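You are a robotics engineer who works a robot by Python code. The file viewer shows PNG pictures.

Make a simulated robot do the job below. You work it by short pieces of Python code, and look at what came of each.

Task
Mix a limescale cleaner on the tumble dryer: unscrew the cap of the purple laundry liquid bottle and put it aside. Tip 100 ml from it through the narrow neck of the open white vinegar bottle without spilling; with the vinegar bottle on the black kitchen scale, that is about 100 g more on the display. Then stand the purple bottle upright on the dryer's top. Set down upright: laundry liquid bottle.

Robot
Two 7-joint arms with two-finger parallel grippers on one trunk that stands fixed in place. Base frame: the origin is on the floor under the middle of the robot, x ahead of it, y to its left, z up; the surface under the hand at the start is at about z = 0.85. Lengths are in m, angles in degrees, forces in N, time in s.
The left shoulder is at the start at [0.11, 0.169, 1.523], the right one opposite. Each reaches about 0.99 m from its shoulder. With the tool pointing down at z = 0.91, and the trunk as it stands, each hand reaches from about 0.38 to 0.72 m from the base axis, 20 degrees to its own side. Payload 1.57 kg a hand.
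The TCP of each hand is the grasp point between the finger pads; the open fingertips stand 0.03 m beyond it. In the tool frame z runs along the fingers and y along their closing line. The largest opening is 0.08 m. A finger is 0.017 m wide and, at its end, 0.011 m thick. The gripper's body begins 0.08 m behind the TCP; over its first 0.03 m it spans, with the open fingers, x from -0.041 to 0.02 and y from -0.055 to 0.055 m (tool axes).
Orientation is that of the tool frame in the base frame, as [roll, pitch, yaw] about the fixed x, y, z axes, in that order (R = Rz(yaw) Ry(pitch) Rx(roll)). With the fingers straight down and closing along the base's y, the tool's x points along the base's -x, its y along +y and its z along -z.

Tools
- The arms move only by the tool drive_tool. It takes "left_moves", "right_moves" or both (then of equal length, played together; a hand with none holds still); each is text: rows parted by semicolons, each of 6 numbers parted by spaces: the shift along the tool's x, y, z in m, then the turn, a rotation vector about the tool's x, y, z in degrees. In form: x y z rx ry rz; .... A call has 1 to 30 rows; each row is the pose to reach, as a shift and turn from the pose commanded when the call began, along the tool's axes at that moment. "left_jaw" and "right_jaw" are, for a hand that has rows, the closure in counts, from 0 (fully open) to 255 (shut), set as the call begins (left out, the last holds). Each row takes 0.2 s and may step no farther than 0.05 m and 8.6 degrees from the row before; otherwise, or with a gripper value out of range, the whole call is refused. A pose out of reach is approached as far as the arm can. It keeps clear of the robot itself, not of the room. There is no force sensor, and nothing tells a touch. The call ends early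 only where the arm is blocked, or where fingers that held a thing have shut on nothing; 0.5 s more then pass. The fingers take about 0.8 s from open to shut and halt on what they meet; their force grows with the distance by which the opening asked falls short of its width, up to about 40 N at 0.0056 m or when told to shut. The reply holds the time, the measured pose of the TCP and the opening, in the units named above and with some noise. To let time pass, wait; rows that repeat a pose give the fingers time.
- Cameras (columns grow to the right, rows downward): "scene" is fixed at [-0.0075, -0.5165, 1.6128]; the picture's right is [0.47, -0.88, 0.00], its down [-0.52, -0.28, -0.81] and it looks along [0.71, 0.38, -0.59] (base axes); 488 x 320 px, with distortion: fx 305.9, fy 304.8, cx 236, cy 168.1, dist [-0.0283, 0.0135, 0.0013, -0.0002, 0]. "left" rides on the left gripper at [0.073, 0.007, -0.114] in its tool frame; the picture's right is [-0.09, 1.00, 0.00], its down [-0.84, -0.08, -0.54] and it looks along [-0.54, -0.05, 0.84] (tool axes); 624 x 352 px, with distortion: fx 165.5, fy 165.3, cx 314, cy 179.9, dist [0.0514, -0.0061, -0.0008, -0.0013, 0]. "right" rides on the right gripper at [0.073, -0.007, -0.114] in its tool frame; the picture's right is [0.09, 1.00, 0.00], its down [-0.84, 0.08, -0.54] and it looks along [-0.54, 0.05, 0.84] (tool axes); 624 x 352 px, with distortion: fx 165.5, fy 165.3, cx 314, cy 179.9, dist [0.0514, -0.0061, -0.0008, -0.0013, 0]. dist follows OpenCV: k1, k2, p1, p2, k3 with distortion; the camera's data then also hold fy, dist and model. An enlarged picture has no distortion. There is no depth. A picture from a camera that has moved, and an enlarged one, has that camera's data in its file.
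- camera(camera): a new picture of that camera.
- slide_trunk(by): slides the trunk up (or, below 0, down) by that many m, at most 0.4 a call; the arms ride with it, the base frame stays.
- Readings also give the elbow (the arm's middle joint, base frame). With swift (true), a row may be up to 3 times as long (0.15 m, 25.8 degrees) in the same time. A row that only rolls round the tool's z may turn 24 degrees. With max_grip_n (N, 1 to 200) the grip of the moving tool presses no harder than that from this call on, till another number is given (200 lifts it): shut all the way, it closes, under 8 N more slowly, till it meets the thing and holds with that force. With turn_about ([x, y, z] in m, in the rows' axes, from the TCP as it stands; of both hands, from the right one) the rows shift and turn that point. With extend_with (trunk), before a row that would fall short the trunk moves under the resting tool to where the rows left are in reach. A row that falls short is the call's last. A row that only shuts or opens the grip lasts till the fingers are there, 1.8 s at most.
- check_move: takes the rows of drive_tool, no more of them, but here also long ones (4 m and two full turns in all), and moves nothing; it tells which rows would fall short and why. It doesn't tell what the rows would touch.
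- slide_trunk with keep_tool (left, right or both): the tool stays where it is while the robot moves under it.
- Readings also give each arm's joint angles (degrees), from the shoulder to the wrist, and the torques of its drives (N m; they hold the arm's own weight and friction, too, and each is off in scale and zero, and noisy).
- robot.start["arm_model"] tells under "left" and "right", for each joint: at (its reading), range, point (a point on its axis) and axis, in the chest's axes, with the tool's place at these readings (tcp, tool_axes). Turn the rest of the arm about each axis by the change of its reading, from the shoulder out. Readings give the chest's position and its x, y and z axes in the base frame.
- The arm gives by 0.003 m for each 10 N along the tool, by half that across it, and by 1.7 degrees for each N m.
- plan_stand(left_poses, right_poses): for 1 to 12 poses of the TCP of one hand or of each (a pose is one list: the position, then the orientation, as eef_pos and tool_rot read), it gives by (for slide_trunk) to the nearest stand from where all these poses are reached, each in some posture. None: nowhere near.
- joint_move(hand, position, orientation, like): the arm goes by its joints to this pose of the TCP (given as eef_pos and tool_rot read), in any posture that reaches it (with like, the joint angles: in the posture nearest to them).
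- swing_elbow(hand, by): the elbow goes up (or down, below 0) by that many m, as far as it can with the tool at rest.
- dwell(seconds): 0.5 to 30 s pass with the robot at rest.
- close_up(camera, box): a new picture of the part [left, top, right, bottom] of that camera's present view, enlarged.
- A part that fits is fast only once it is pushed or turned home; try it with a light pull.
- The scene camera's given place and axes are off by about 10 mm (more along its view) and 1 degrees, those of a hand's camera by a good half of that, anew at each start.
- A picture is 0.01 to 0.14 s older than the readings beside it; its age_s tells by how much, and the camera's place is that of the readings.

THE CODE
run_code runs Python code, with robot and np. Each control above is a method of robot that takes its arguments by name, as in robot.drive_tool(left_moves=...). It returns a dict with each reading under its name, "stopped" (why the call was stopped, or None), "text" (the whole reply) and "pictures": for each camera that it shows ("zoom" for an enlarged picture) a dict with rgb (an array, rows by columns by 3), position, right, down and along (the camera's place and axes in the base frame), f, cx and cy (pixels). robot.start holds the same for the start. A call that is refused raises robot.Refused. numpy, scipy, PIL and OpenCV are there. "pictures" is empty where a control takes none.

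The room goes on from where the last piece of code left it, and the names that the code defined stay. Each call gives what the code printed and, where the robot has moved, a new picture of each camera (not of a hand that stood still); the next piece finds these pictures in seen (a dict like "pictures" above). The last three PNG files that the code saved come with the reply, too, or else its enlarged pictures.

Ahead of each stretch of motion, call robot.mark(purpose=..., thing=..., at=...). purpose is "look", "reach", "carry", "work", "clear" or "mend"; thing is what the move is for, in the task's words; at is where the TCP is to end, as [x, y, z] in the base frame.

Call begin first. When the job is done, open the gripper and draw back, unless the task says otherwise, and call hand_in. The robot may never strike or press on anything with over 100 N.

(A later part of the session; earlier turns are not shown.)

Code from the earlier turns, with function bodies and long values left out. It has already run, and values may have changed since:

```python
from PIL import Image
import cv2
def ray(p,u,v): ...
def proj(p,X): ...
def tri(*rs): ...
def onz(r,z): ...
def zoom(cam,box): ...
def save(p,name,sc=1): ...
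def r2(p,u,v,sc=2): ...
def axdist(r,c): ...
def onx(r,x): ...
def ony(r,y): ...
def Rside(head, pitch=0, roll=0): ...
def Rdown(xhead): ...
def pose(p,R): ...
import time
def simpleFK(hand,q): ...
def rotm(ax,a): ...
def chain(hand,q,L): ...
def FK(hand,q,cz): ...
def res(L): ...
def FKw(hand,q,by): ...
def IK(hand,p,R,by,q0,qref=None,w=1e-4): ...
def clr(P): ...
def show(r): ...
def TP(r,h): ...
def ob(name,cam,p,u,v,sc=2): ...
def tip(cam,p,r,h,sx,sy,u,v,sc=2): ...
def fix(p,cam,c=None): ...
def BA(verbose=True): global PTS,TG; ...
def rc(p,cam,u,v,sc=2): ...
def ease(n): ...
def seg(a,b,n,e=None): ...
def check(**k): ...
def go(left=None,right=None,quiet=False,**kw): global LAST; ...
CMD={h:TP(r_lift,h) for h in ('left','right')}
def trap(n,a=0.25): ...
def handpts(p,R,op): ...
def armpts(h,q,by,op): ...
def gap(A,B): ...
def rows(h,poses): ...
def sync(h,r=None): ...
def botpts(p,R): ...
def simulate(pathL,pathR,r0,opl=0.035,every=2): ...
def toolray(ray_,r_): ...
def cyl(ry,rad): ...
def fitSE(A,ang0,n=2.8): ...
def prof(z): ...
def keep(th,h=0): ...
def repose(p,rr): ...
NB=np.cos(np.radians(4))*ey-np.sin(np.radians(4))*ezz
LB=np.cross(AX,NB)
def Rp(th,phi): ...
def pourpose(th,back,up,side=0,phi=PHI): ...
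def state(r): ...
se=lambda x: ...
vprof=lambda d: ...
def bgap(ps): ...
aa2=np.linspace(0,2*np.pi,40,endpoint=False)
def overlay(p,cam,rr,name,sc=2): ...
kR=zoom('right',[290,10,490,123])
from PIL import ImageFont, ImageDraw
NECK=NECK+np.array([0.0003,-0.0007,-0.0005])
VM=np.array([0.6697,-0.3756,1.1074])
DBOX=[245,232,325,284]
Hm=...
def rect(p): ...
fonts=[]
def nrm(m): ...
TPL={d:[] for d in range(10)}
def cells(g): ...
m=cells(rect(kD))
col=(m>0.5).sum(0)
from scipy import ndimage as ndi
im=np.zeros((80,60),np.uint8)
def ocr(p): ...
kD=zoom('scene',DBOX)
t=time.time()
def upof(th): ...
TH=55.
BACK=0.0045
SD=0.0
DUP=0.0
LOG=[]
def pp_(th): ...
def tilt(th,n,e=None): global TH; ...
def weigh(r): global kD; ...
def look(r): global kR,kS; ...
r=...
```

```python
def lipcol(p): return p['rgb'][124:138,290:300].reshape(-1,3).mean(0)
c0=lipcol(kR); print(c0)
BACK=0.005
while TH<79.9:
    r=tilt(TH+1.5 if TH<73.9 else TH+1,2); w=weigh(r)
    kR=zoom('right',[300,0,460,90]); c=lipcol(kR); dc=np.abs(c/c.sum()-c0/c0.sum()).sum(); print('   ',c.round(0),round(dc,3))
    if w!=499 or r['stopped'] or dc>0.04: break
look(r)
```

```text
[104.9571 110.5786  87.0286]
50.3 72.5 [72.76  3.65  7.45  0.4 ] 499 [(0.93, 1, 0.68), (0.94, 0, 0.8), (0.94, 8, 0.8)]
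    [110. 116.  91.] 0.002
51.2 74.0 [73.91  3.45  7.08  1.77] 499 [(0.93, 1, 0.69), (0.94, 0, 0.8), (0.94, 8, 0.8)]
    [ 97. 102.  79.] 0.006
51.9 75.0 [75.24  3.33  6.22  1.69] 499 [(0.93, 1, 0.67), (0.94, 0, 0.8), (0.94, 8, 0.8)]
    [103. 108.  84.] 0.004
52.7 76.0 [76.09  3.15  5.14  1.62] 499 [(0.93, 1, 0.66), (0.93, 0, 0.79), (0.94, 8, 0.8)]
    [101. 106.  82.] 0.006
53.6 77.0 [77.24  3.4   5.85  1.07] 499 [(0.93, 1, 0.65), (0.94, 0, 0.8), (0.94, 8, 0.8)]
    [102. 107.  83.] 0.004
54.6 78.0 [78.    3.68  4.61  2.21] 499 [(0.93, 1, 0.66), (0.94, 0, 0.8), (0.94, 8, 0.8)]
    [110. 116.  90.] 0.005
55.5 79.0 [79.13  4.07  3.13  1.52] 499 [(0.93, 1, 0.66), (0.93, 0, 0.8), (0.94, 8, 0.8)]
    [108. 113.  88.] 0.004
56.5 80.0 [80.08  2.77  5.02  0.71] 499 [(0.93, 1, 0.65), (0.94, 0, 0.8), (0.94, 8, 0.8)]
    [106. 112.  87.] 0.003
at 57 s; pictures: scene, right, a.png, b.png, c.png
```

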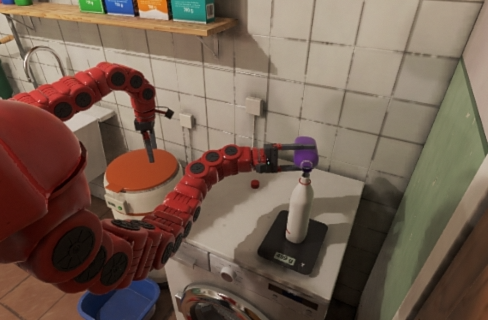

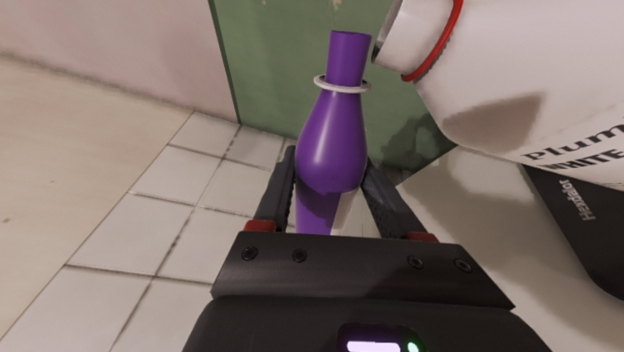

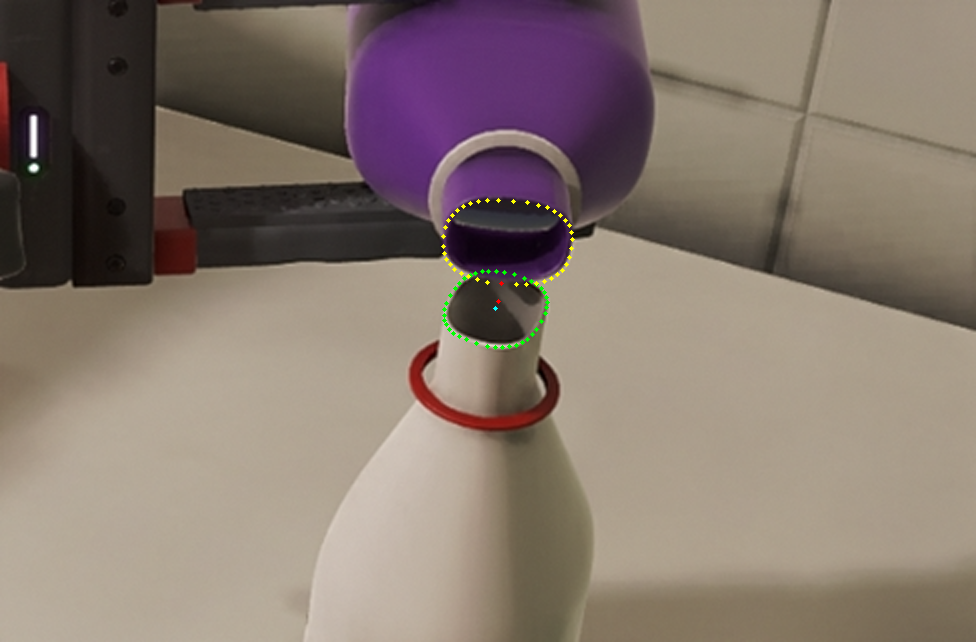

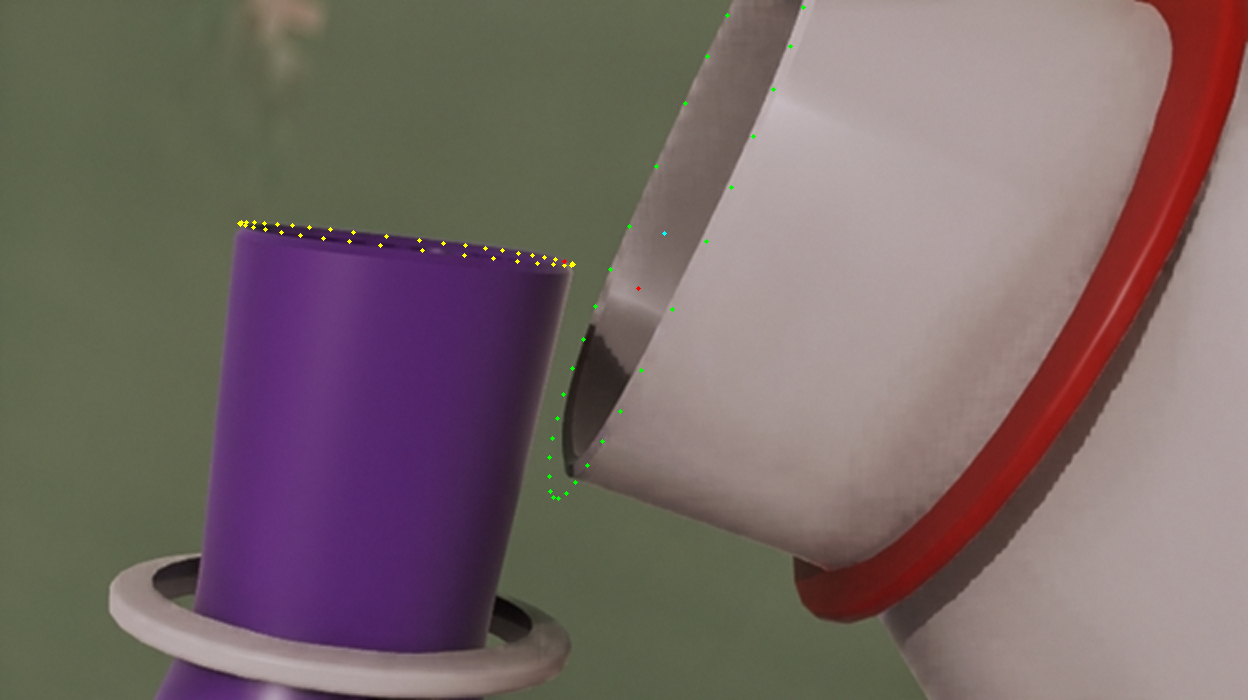

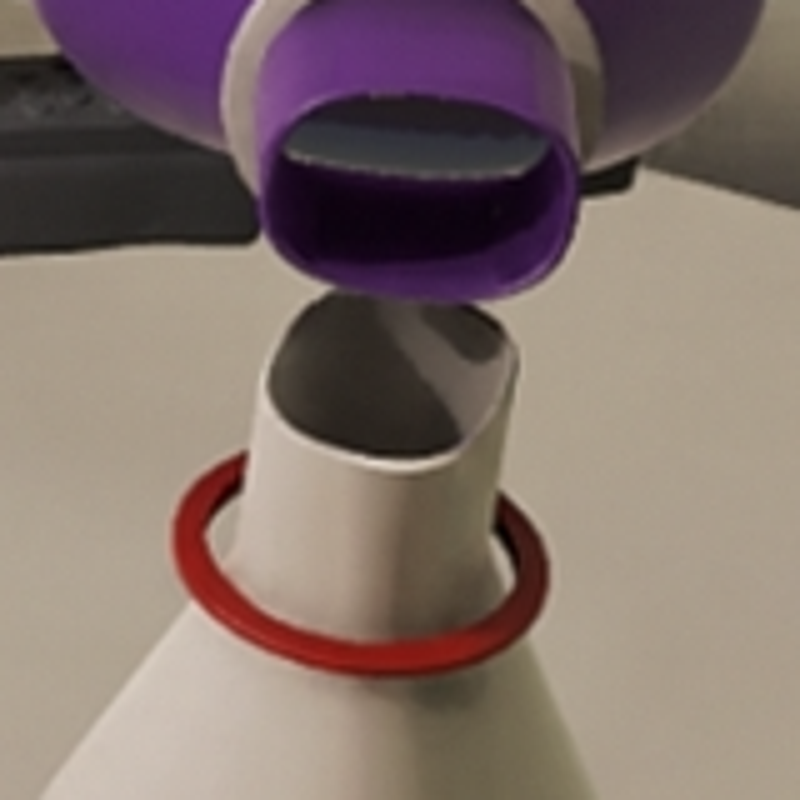

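```python
SD=-0.0012; DUP=0.0003
while TH<84.9:
    r=tilt(TH+0.7,2); w=weigh(r)
    kR=zoom('right',[300,0,460,90]); c=lipcol(kR); dc=np.abs(c/c.sum()-c0/c0.sum()).sum(); print('   ',c.round(0),round(dc,3))
    if w!=499 or r['stopped'] or dc>0.04: break
look(r)
```

```text
57.4 80.7 [81.    4.45  4.05  0.18] 499 [(0.93, 1, 0.66), (0.94, 0, 0.8), (0.94, 8, 0.8)]
    [ 98. 101.  80.] 0.007
58.1 81.4 [81.69  4.3   5.02  0.96] 499 [(0.93, 1, 0.66), (0.94, 0, 0.8), (0.94, 8, 0.8)]
    [ 98. 104.  81.] 0.004
59.1 82.1 [82.24  3.24  4.92  0.42] 499 [(0.93, 1, 0.65), (0.94, 0, 0.8), (0.94, 8, 0.8)]
    [103. 109.  85.] 0.004
59.7 82.8 [82.91  4.48  4.5  -0.08] 499 [(0.93, 1, 0.66), (0.94, 0, 0.8), (0.94, 8, 0.8)]
    [110. 109.  93.] 0.03
60.4 83.5 [83.86  3.73  3.69  1.08] 499 [(0.93, 1, 0.66), (0.93, 0, 0.8), (0.94, 8, 0.8)]
    [131. 126. 112.] 0.049
at 60 s; pictures: scene, right, a.png, b.png, c.png
```

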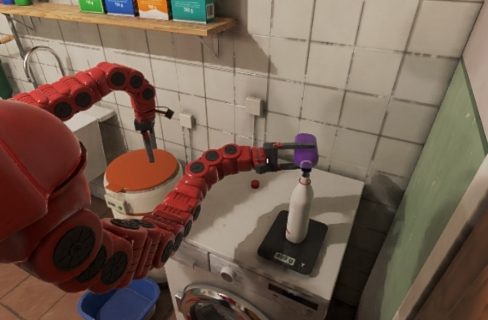

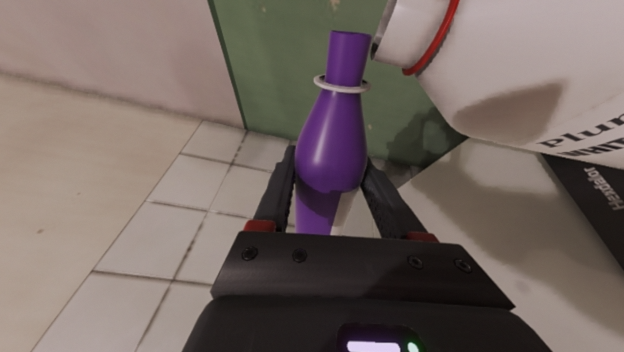

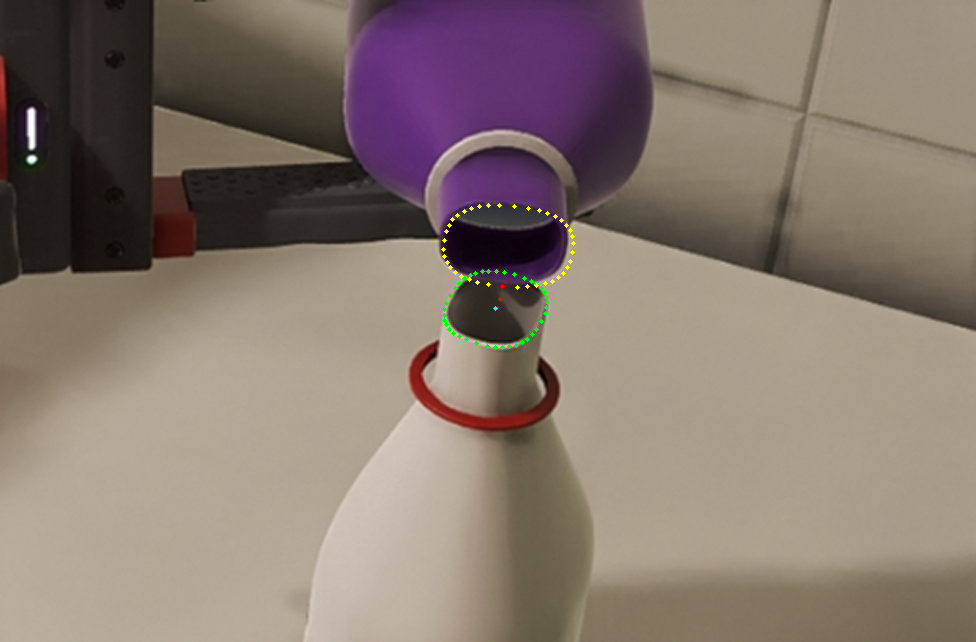

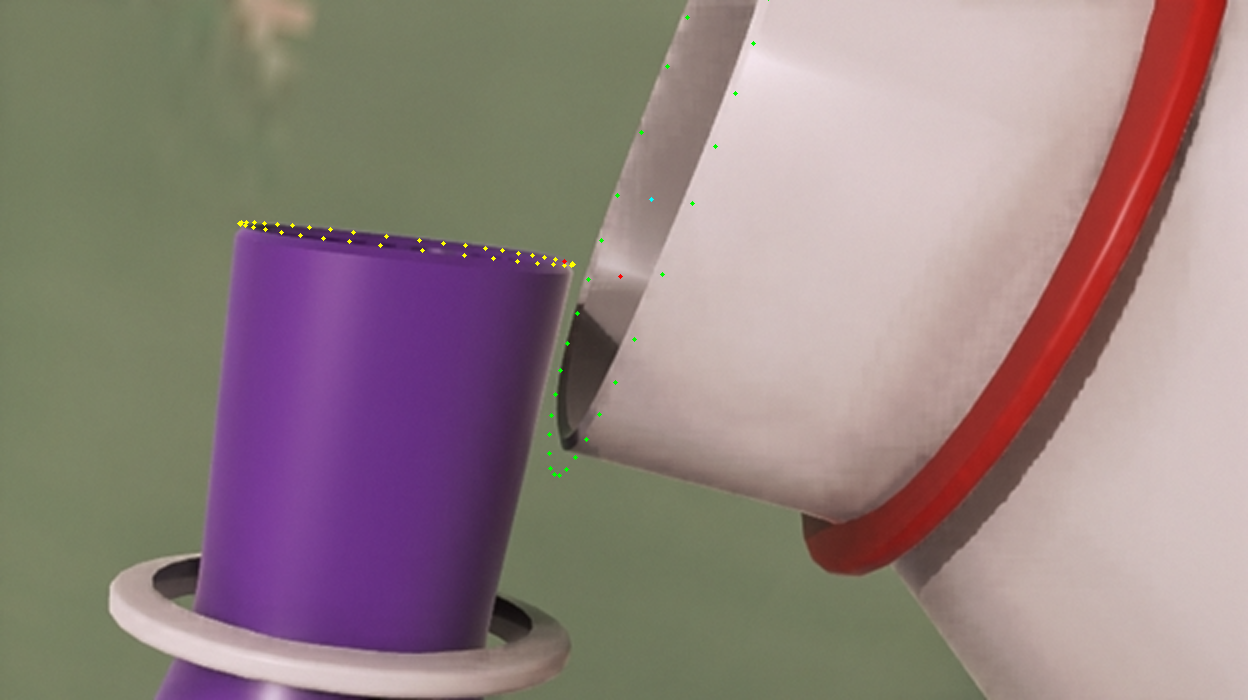

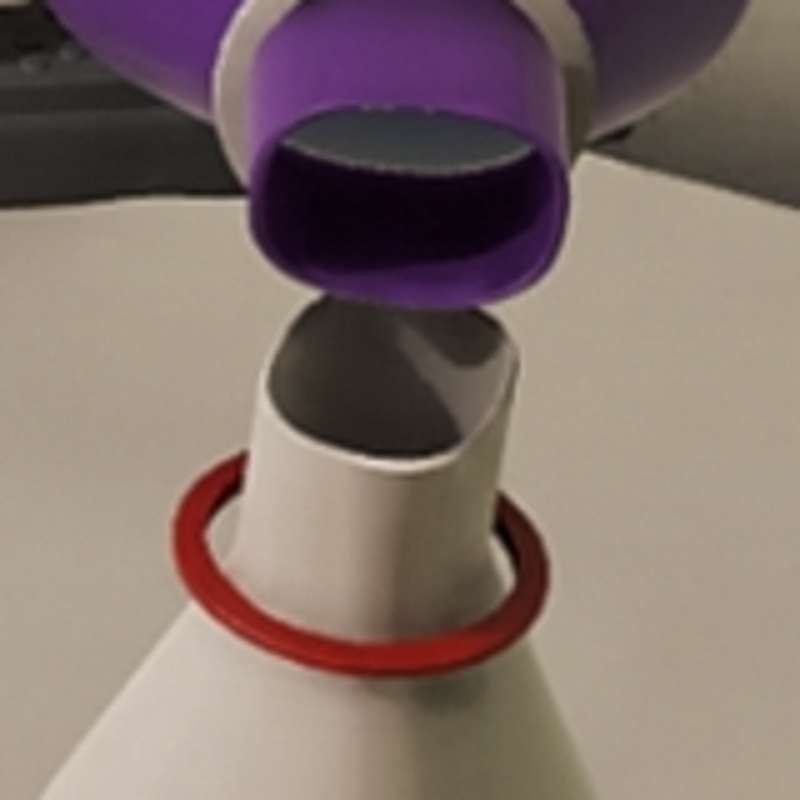

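```python
print(r['text'])
a=zoom('scene',[265,150,345,202]); im=a['rgb'][85:175,205:300].astype(float)/255; save((255*im**0.55).astype(np.uint8),'a.png',9)
b=zoom('scene',[235,170,365,280]); save(b,'b.png',2.5)
c=robot.camera(camera='right')['pictures']['right']; save(c,'c.png',2)
```

```text
clock: 60.4
left_eef_pos: [0.6736, 0.1794, 1.03]
left_tool_rot: [-179.9, 0.0, -56.1]
left_opening: 0.08
left_joint angles: [47.5, 33.4, -30.8, 1.4, 8.9, -33.4, 139.3]
left_joint torques: [-0.57, 9.48, 1.95, 2.61, -0.1, -0.04, 0.03]
left_elbow: [0.4812, 0.2307, 1.2994]
right_eef_pos: [0.754, -0.3458, 1.1102]
right_tool_rot: [-86.7, -6.6, -152.7]
right_opening: 0.0531
right_joint angles: [-0.5, 15.9, -5.9, 13.4, -97.3, -23.2, -17.6]
right_joint torques: [-1.06, 27.37, -0.13, 11.18, -2.94, 0.68, 0.06]
right_elbow: [0.4419, -0.1209, 1.0613]
right joints allow a turn about the tool's z of: [190.0, -220.0]
trunk travel left (down, up): [-0.722, 0.168]
chest position: [0.0051, 0.0007, 1.322]
chest axes: [[1.0, 0.0, -0.0038], [0.0, 1.0, -0.0002], [0.0038, 0.0002, 1.0]]
at 60 s; pictures: a.png, b.png, c.png
```

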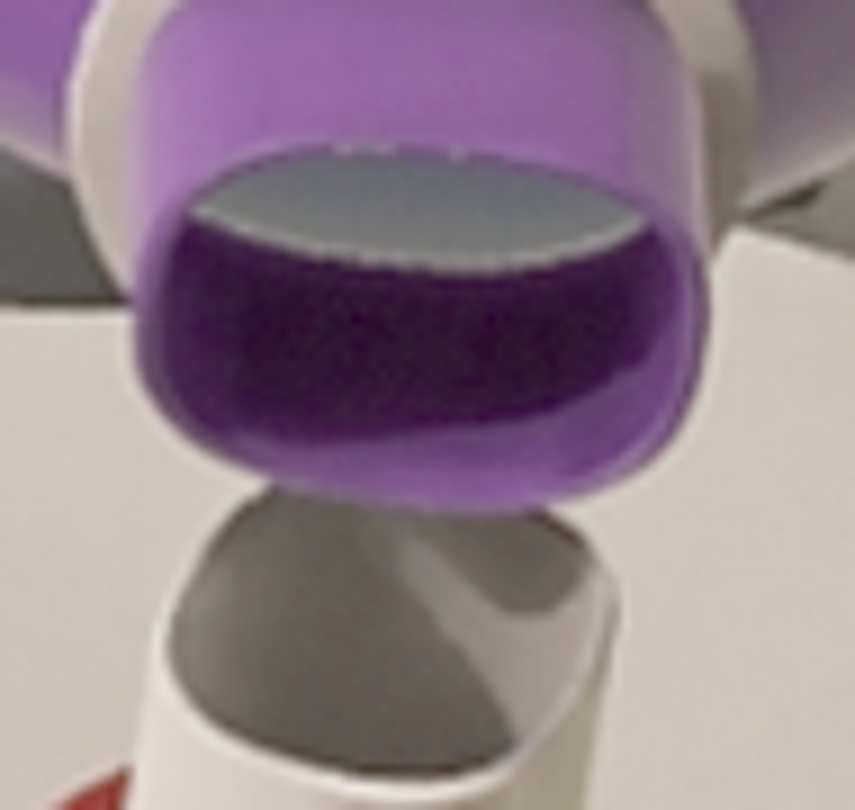

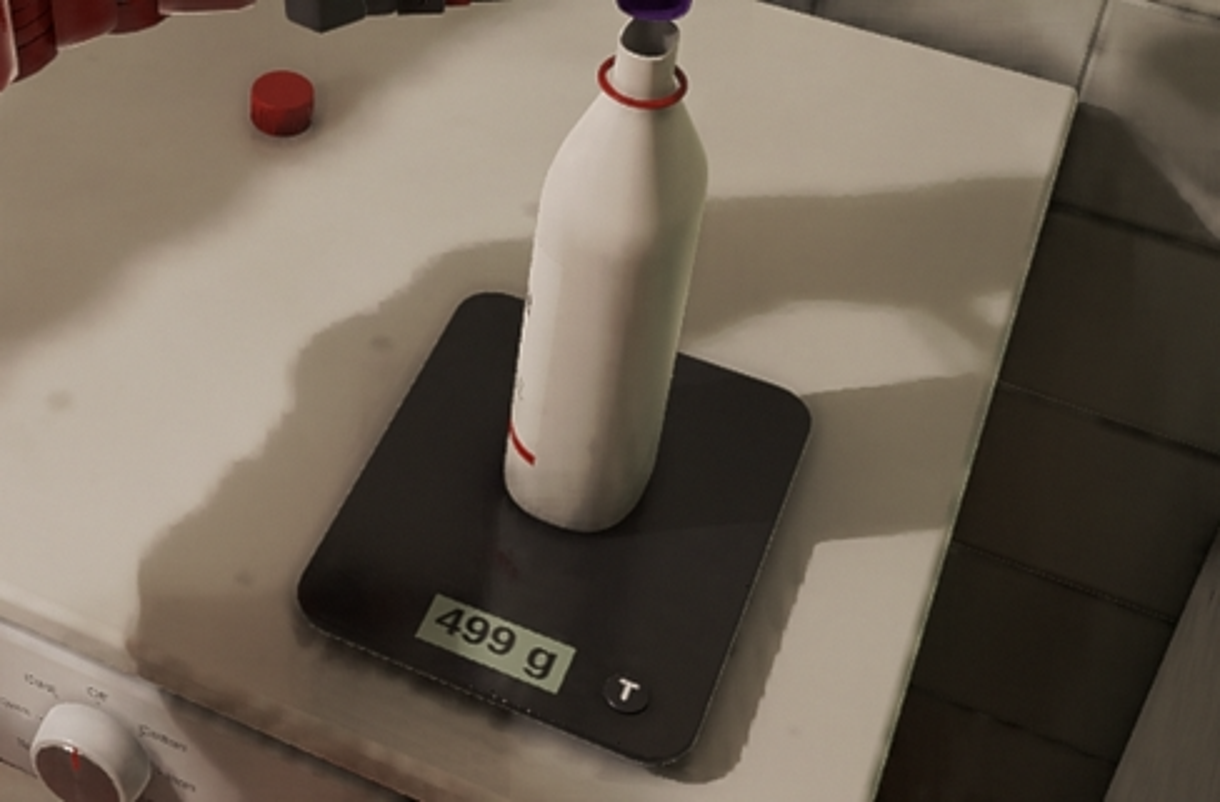

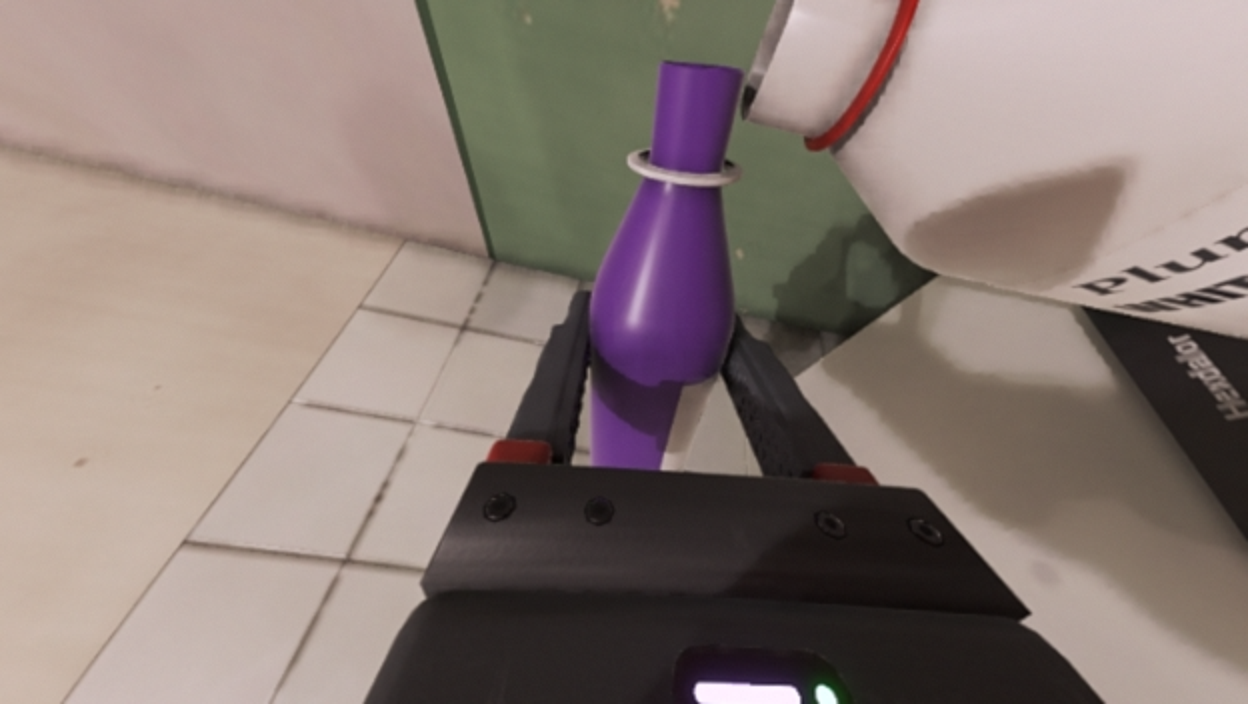

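```python
BACK=0.0045; DUP=0.0005
def neckcol(p): return p['rgb'][120:130,240:260].reshape(-1,3).mean(0)
n0=neckcol(a); print(n0)
while TH<90:
    r=tilt(TH+0.7,2); w=weigh(r)
    kS=zoom('scene',[265,150,345,202]); c=neckcol(kS); print('   ',c.round(0))
    if w!=499 or r['stopped'] or c[1]>n0[1]+20: break
look(r)
```

```text
[13.405  2.85  15.155]
61.2 84.2 [84.22  4.17  6.03  0.81] 499 [(0.93, 1, 0.66), (0.93, 0, 0.8), (0.94, 8, 0.8)]
    [13.  2. 15.]
62.0 84.9 [85.16  3.83  4.94  0.64] 499 [(0.93, 1, 0.65), (0.93, 0, 0.79), (0.94, 8, 0.8)]
    [13.  3. 15.]
62.8 85.6 [86.05  3.77  4.2   1.07] 499 [(0.93, 1, 0.66), (0.93, 0, 0.79), (0.94, 8, 0.8)]
    [13.  2. 14.]
64.0 86.3 [86.71  3.31  4.94  0.04] 499 [(0.93, 1, 0.65), (0.93, 0, 0.79), (0.94, 8, 0.8)]
    [27. 23. 33.]
65.0 87.0 [87.56  2.43  3.84  1.11] 499 [(0.93, 1, 0.66), (0.94, 0, 0.8), (0.94, 8, 0.8)]
    [30. 32. 38.]
at 65 s; pictures: scene, right, a.png, b.png, c.png
```

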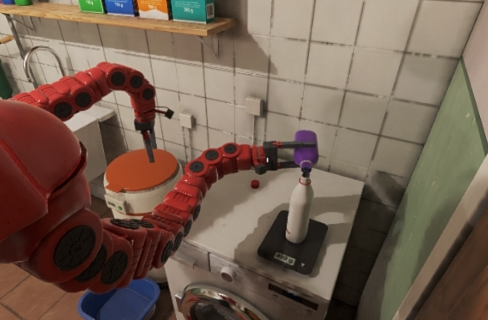

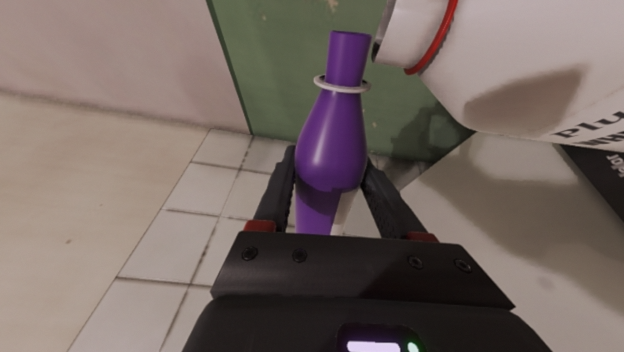

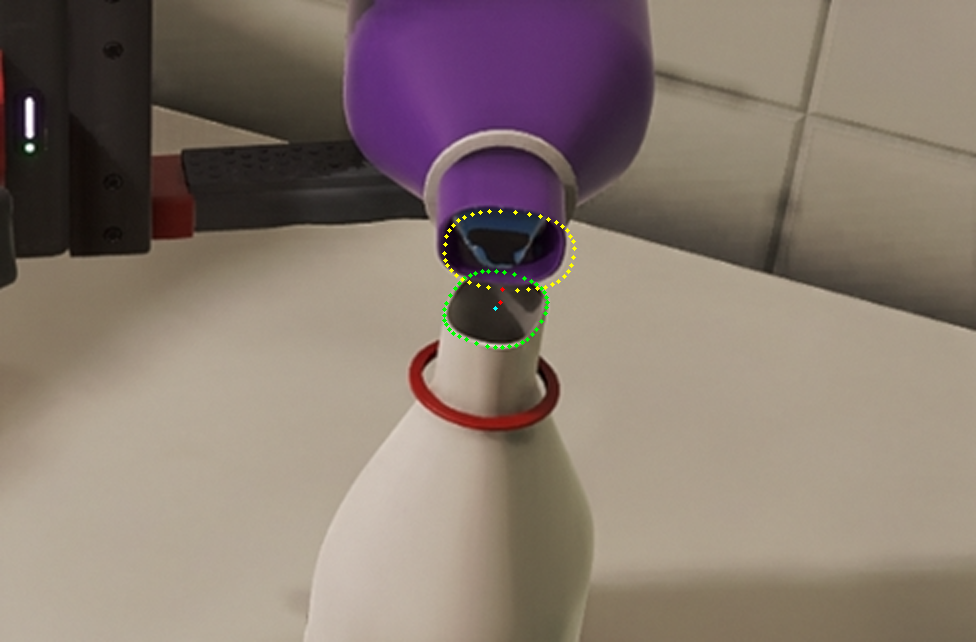

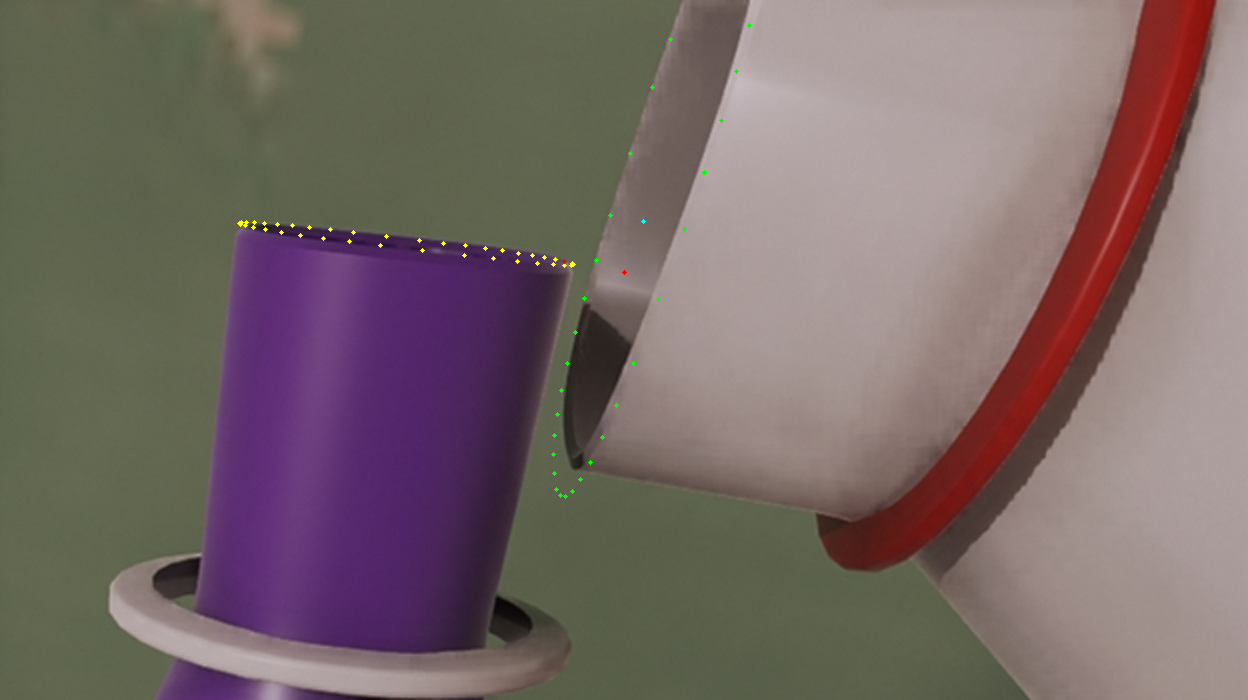

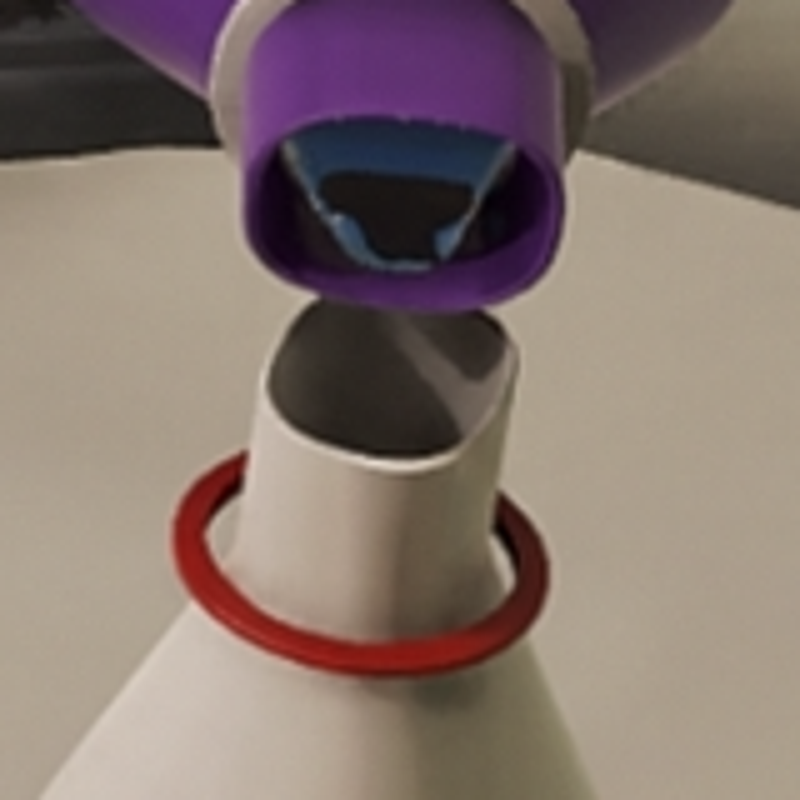

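```python
SD=-0.0009
while TH<89.5:
    r=tilt(TH+0.6,2); w=weigh(r)
    if w!=499 or r['stopped']: break
look(r)
```

```text
69.1 87.6 [87.64  2.42  4.31 -0.96] 502 [(0.95, 6, 0.77), (0.98, 9, 0.86), (0.92, 3, 0.67)]
at 69 s; pictures: scene, a.png, b.png, c.png
```

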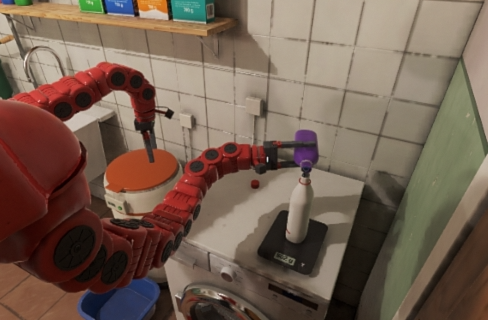

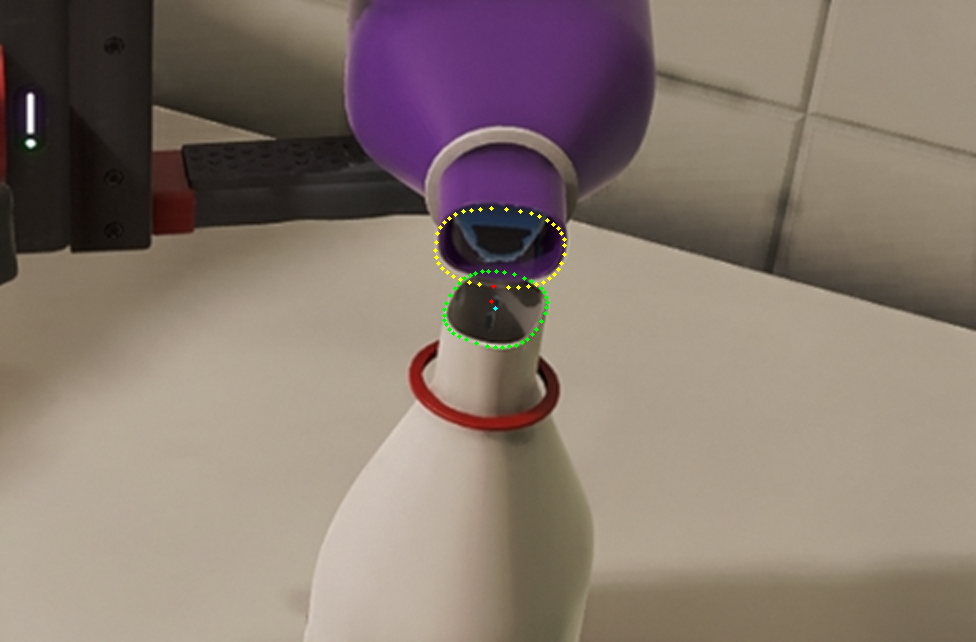

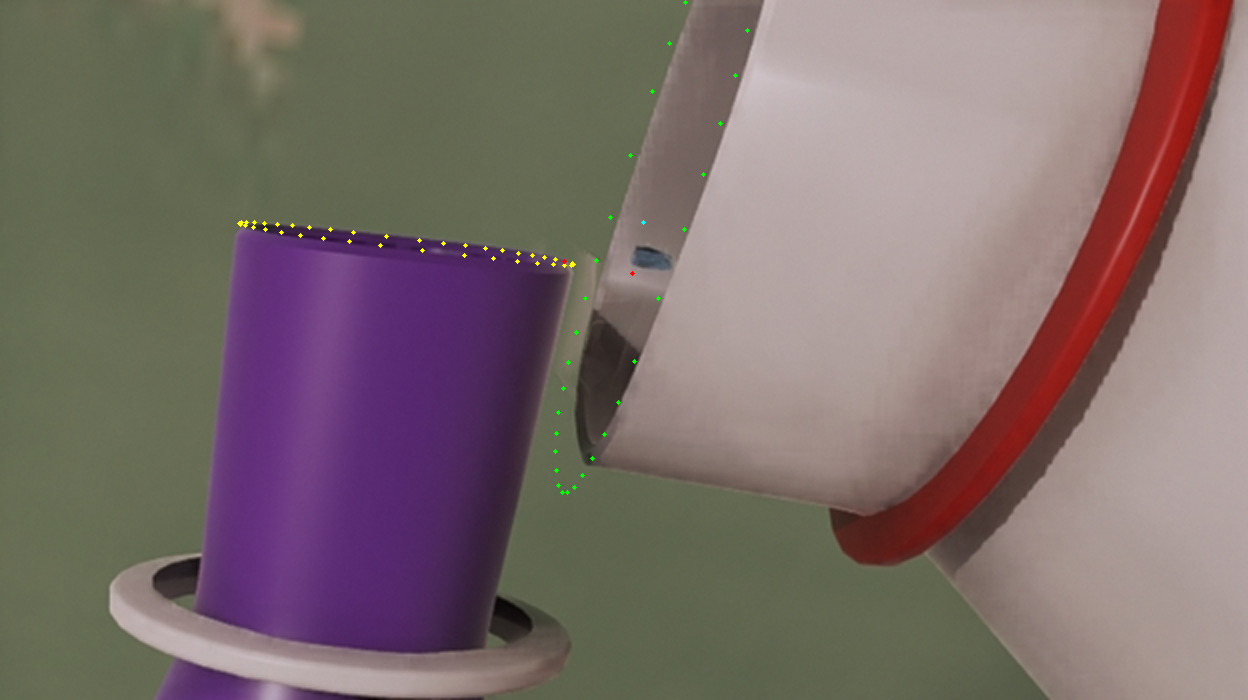

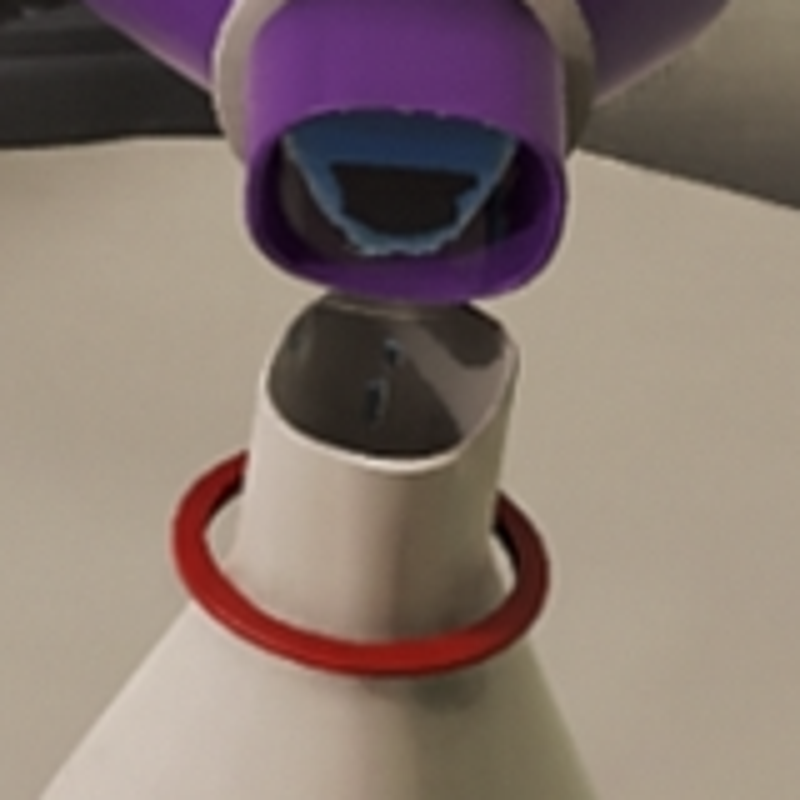

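```python
DUP=0.0008
def rate():
    (t0,_,w0,_),(t1,_,w1,_)=LOG[-2],LOG[-1]; return (w1-w0)/(t1-t0)
for i in range(12):
    q=rate()
    step=0.45 if q<3 else 0.25 if q<6 else 0.1
    r=tilt(TH+step,2); w=weigh(r)
    if w>=520 or w<499 or r['stopped'] or rate()>10: break
look(r)
```

```text
72.5 88.05 [88.19  2.39  5.22  0.95] 504 [(0.95, 6, 0.77), (0.99, 9, 0.86), (0.95, 1, 0.65)]
73.1 88.5 [88.56  2.55  4.74  0.54] 504 [(0.95, 6, 0.77), (0.99, 9, 0.86), (0.95, 1, 0.65)]
73.8 88.95 [89.11  1.73  5.55  0.72] 504 [(0.95, 6, 0.77), (0.98, 9, 0.86), (0.95, 1, 0.65)]
74.2 89.4 [89.29  1.9   5.37  0.22] 504 [(0.95, 6, 0.78), (0.98, 9, 0.86), (0.95, 1, 0.65)]
74.8 89.85 [89.65  4.32  5.75  0.58] 505 [(0.95, 6, 0.76), (0.98, 9, 0.86), (0.94, 6, 0.76)]
75.6 90.3 [90.41  2.85  6.01 -0.09] 509 [(0.95, 6, 0.78), (0.98, 9, 0.86), (0.94, 8, 0.81)]
76.1 90.55 [90.41  3.07  5.91 -0.12] 512 [(0.95, 6, 0.77), (0.96, 2, 0.48), (0.92, 3, 0.67)]
76.9 90.65 [90.78  2.81  5.43 -0.14] 516 [(0.95, 6, 0.77), (0.97, 2, 0.49), (0.92, 5, 0.89)]
77.4 90.9 [91.13  3.5   4.84 -0.11] 520 [(0.95, 6, 0.78), (0.88, 3, 0.67), (0.99, 6, 0.87)]
at 77 s; pictures: scene, right, a.png, b.png, c.png
```

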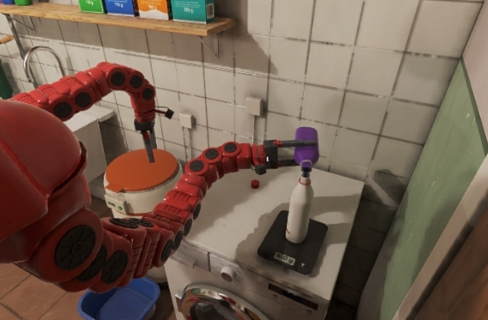

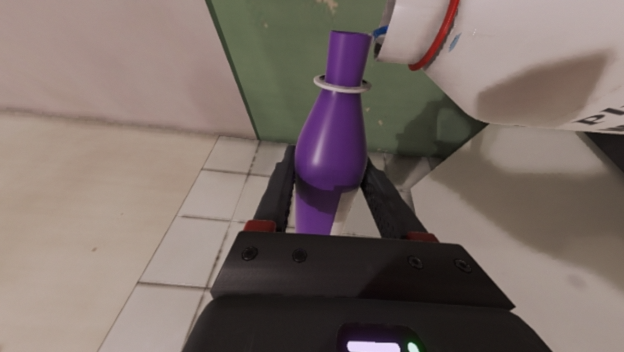

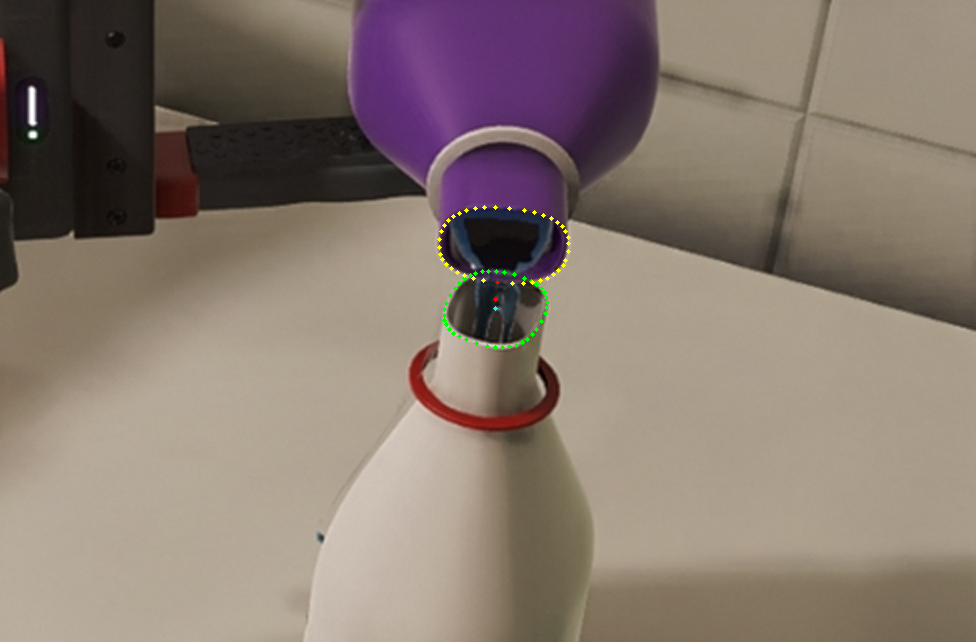

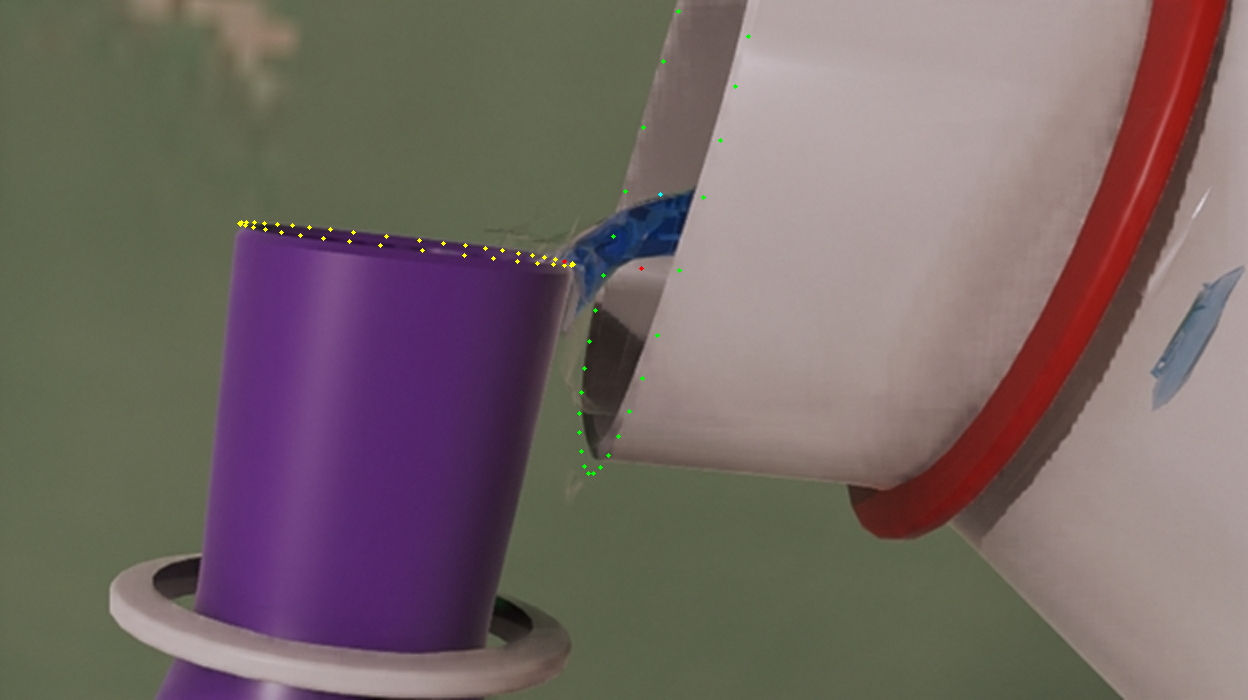

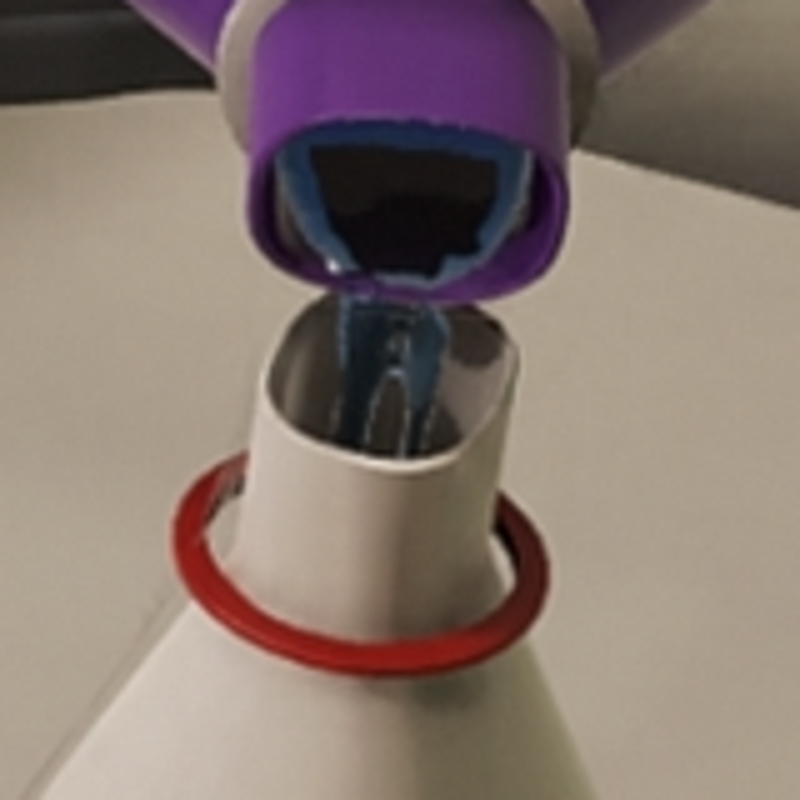

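```python
a=zoom('scene',[265,150,345,202]); save(a,'a.png',2)
b=zoom('scene',[235,170,365,280]); save(b,'b.png',2.5)
c=zoom('right',[330,0,624,166]); save(c,'c.png',2)
kD=zoom('scene',DBOX); print(ocr(kD))
```

```text
(541, [(0.91, 6, 0.74), (0.93, 1, 0.67), (0.99, 2, 0.52)])
at 82 s; pictures: a.png, b.png, c.png
```

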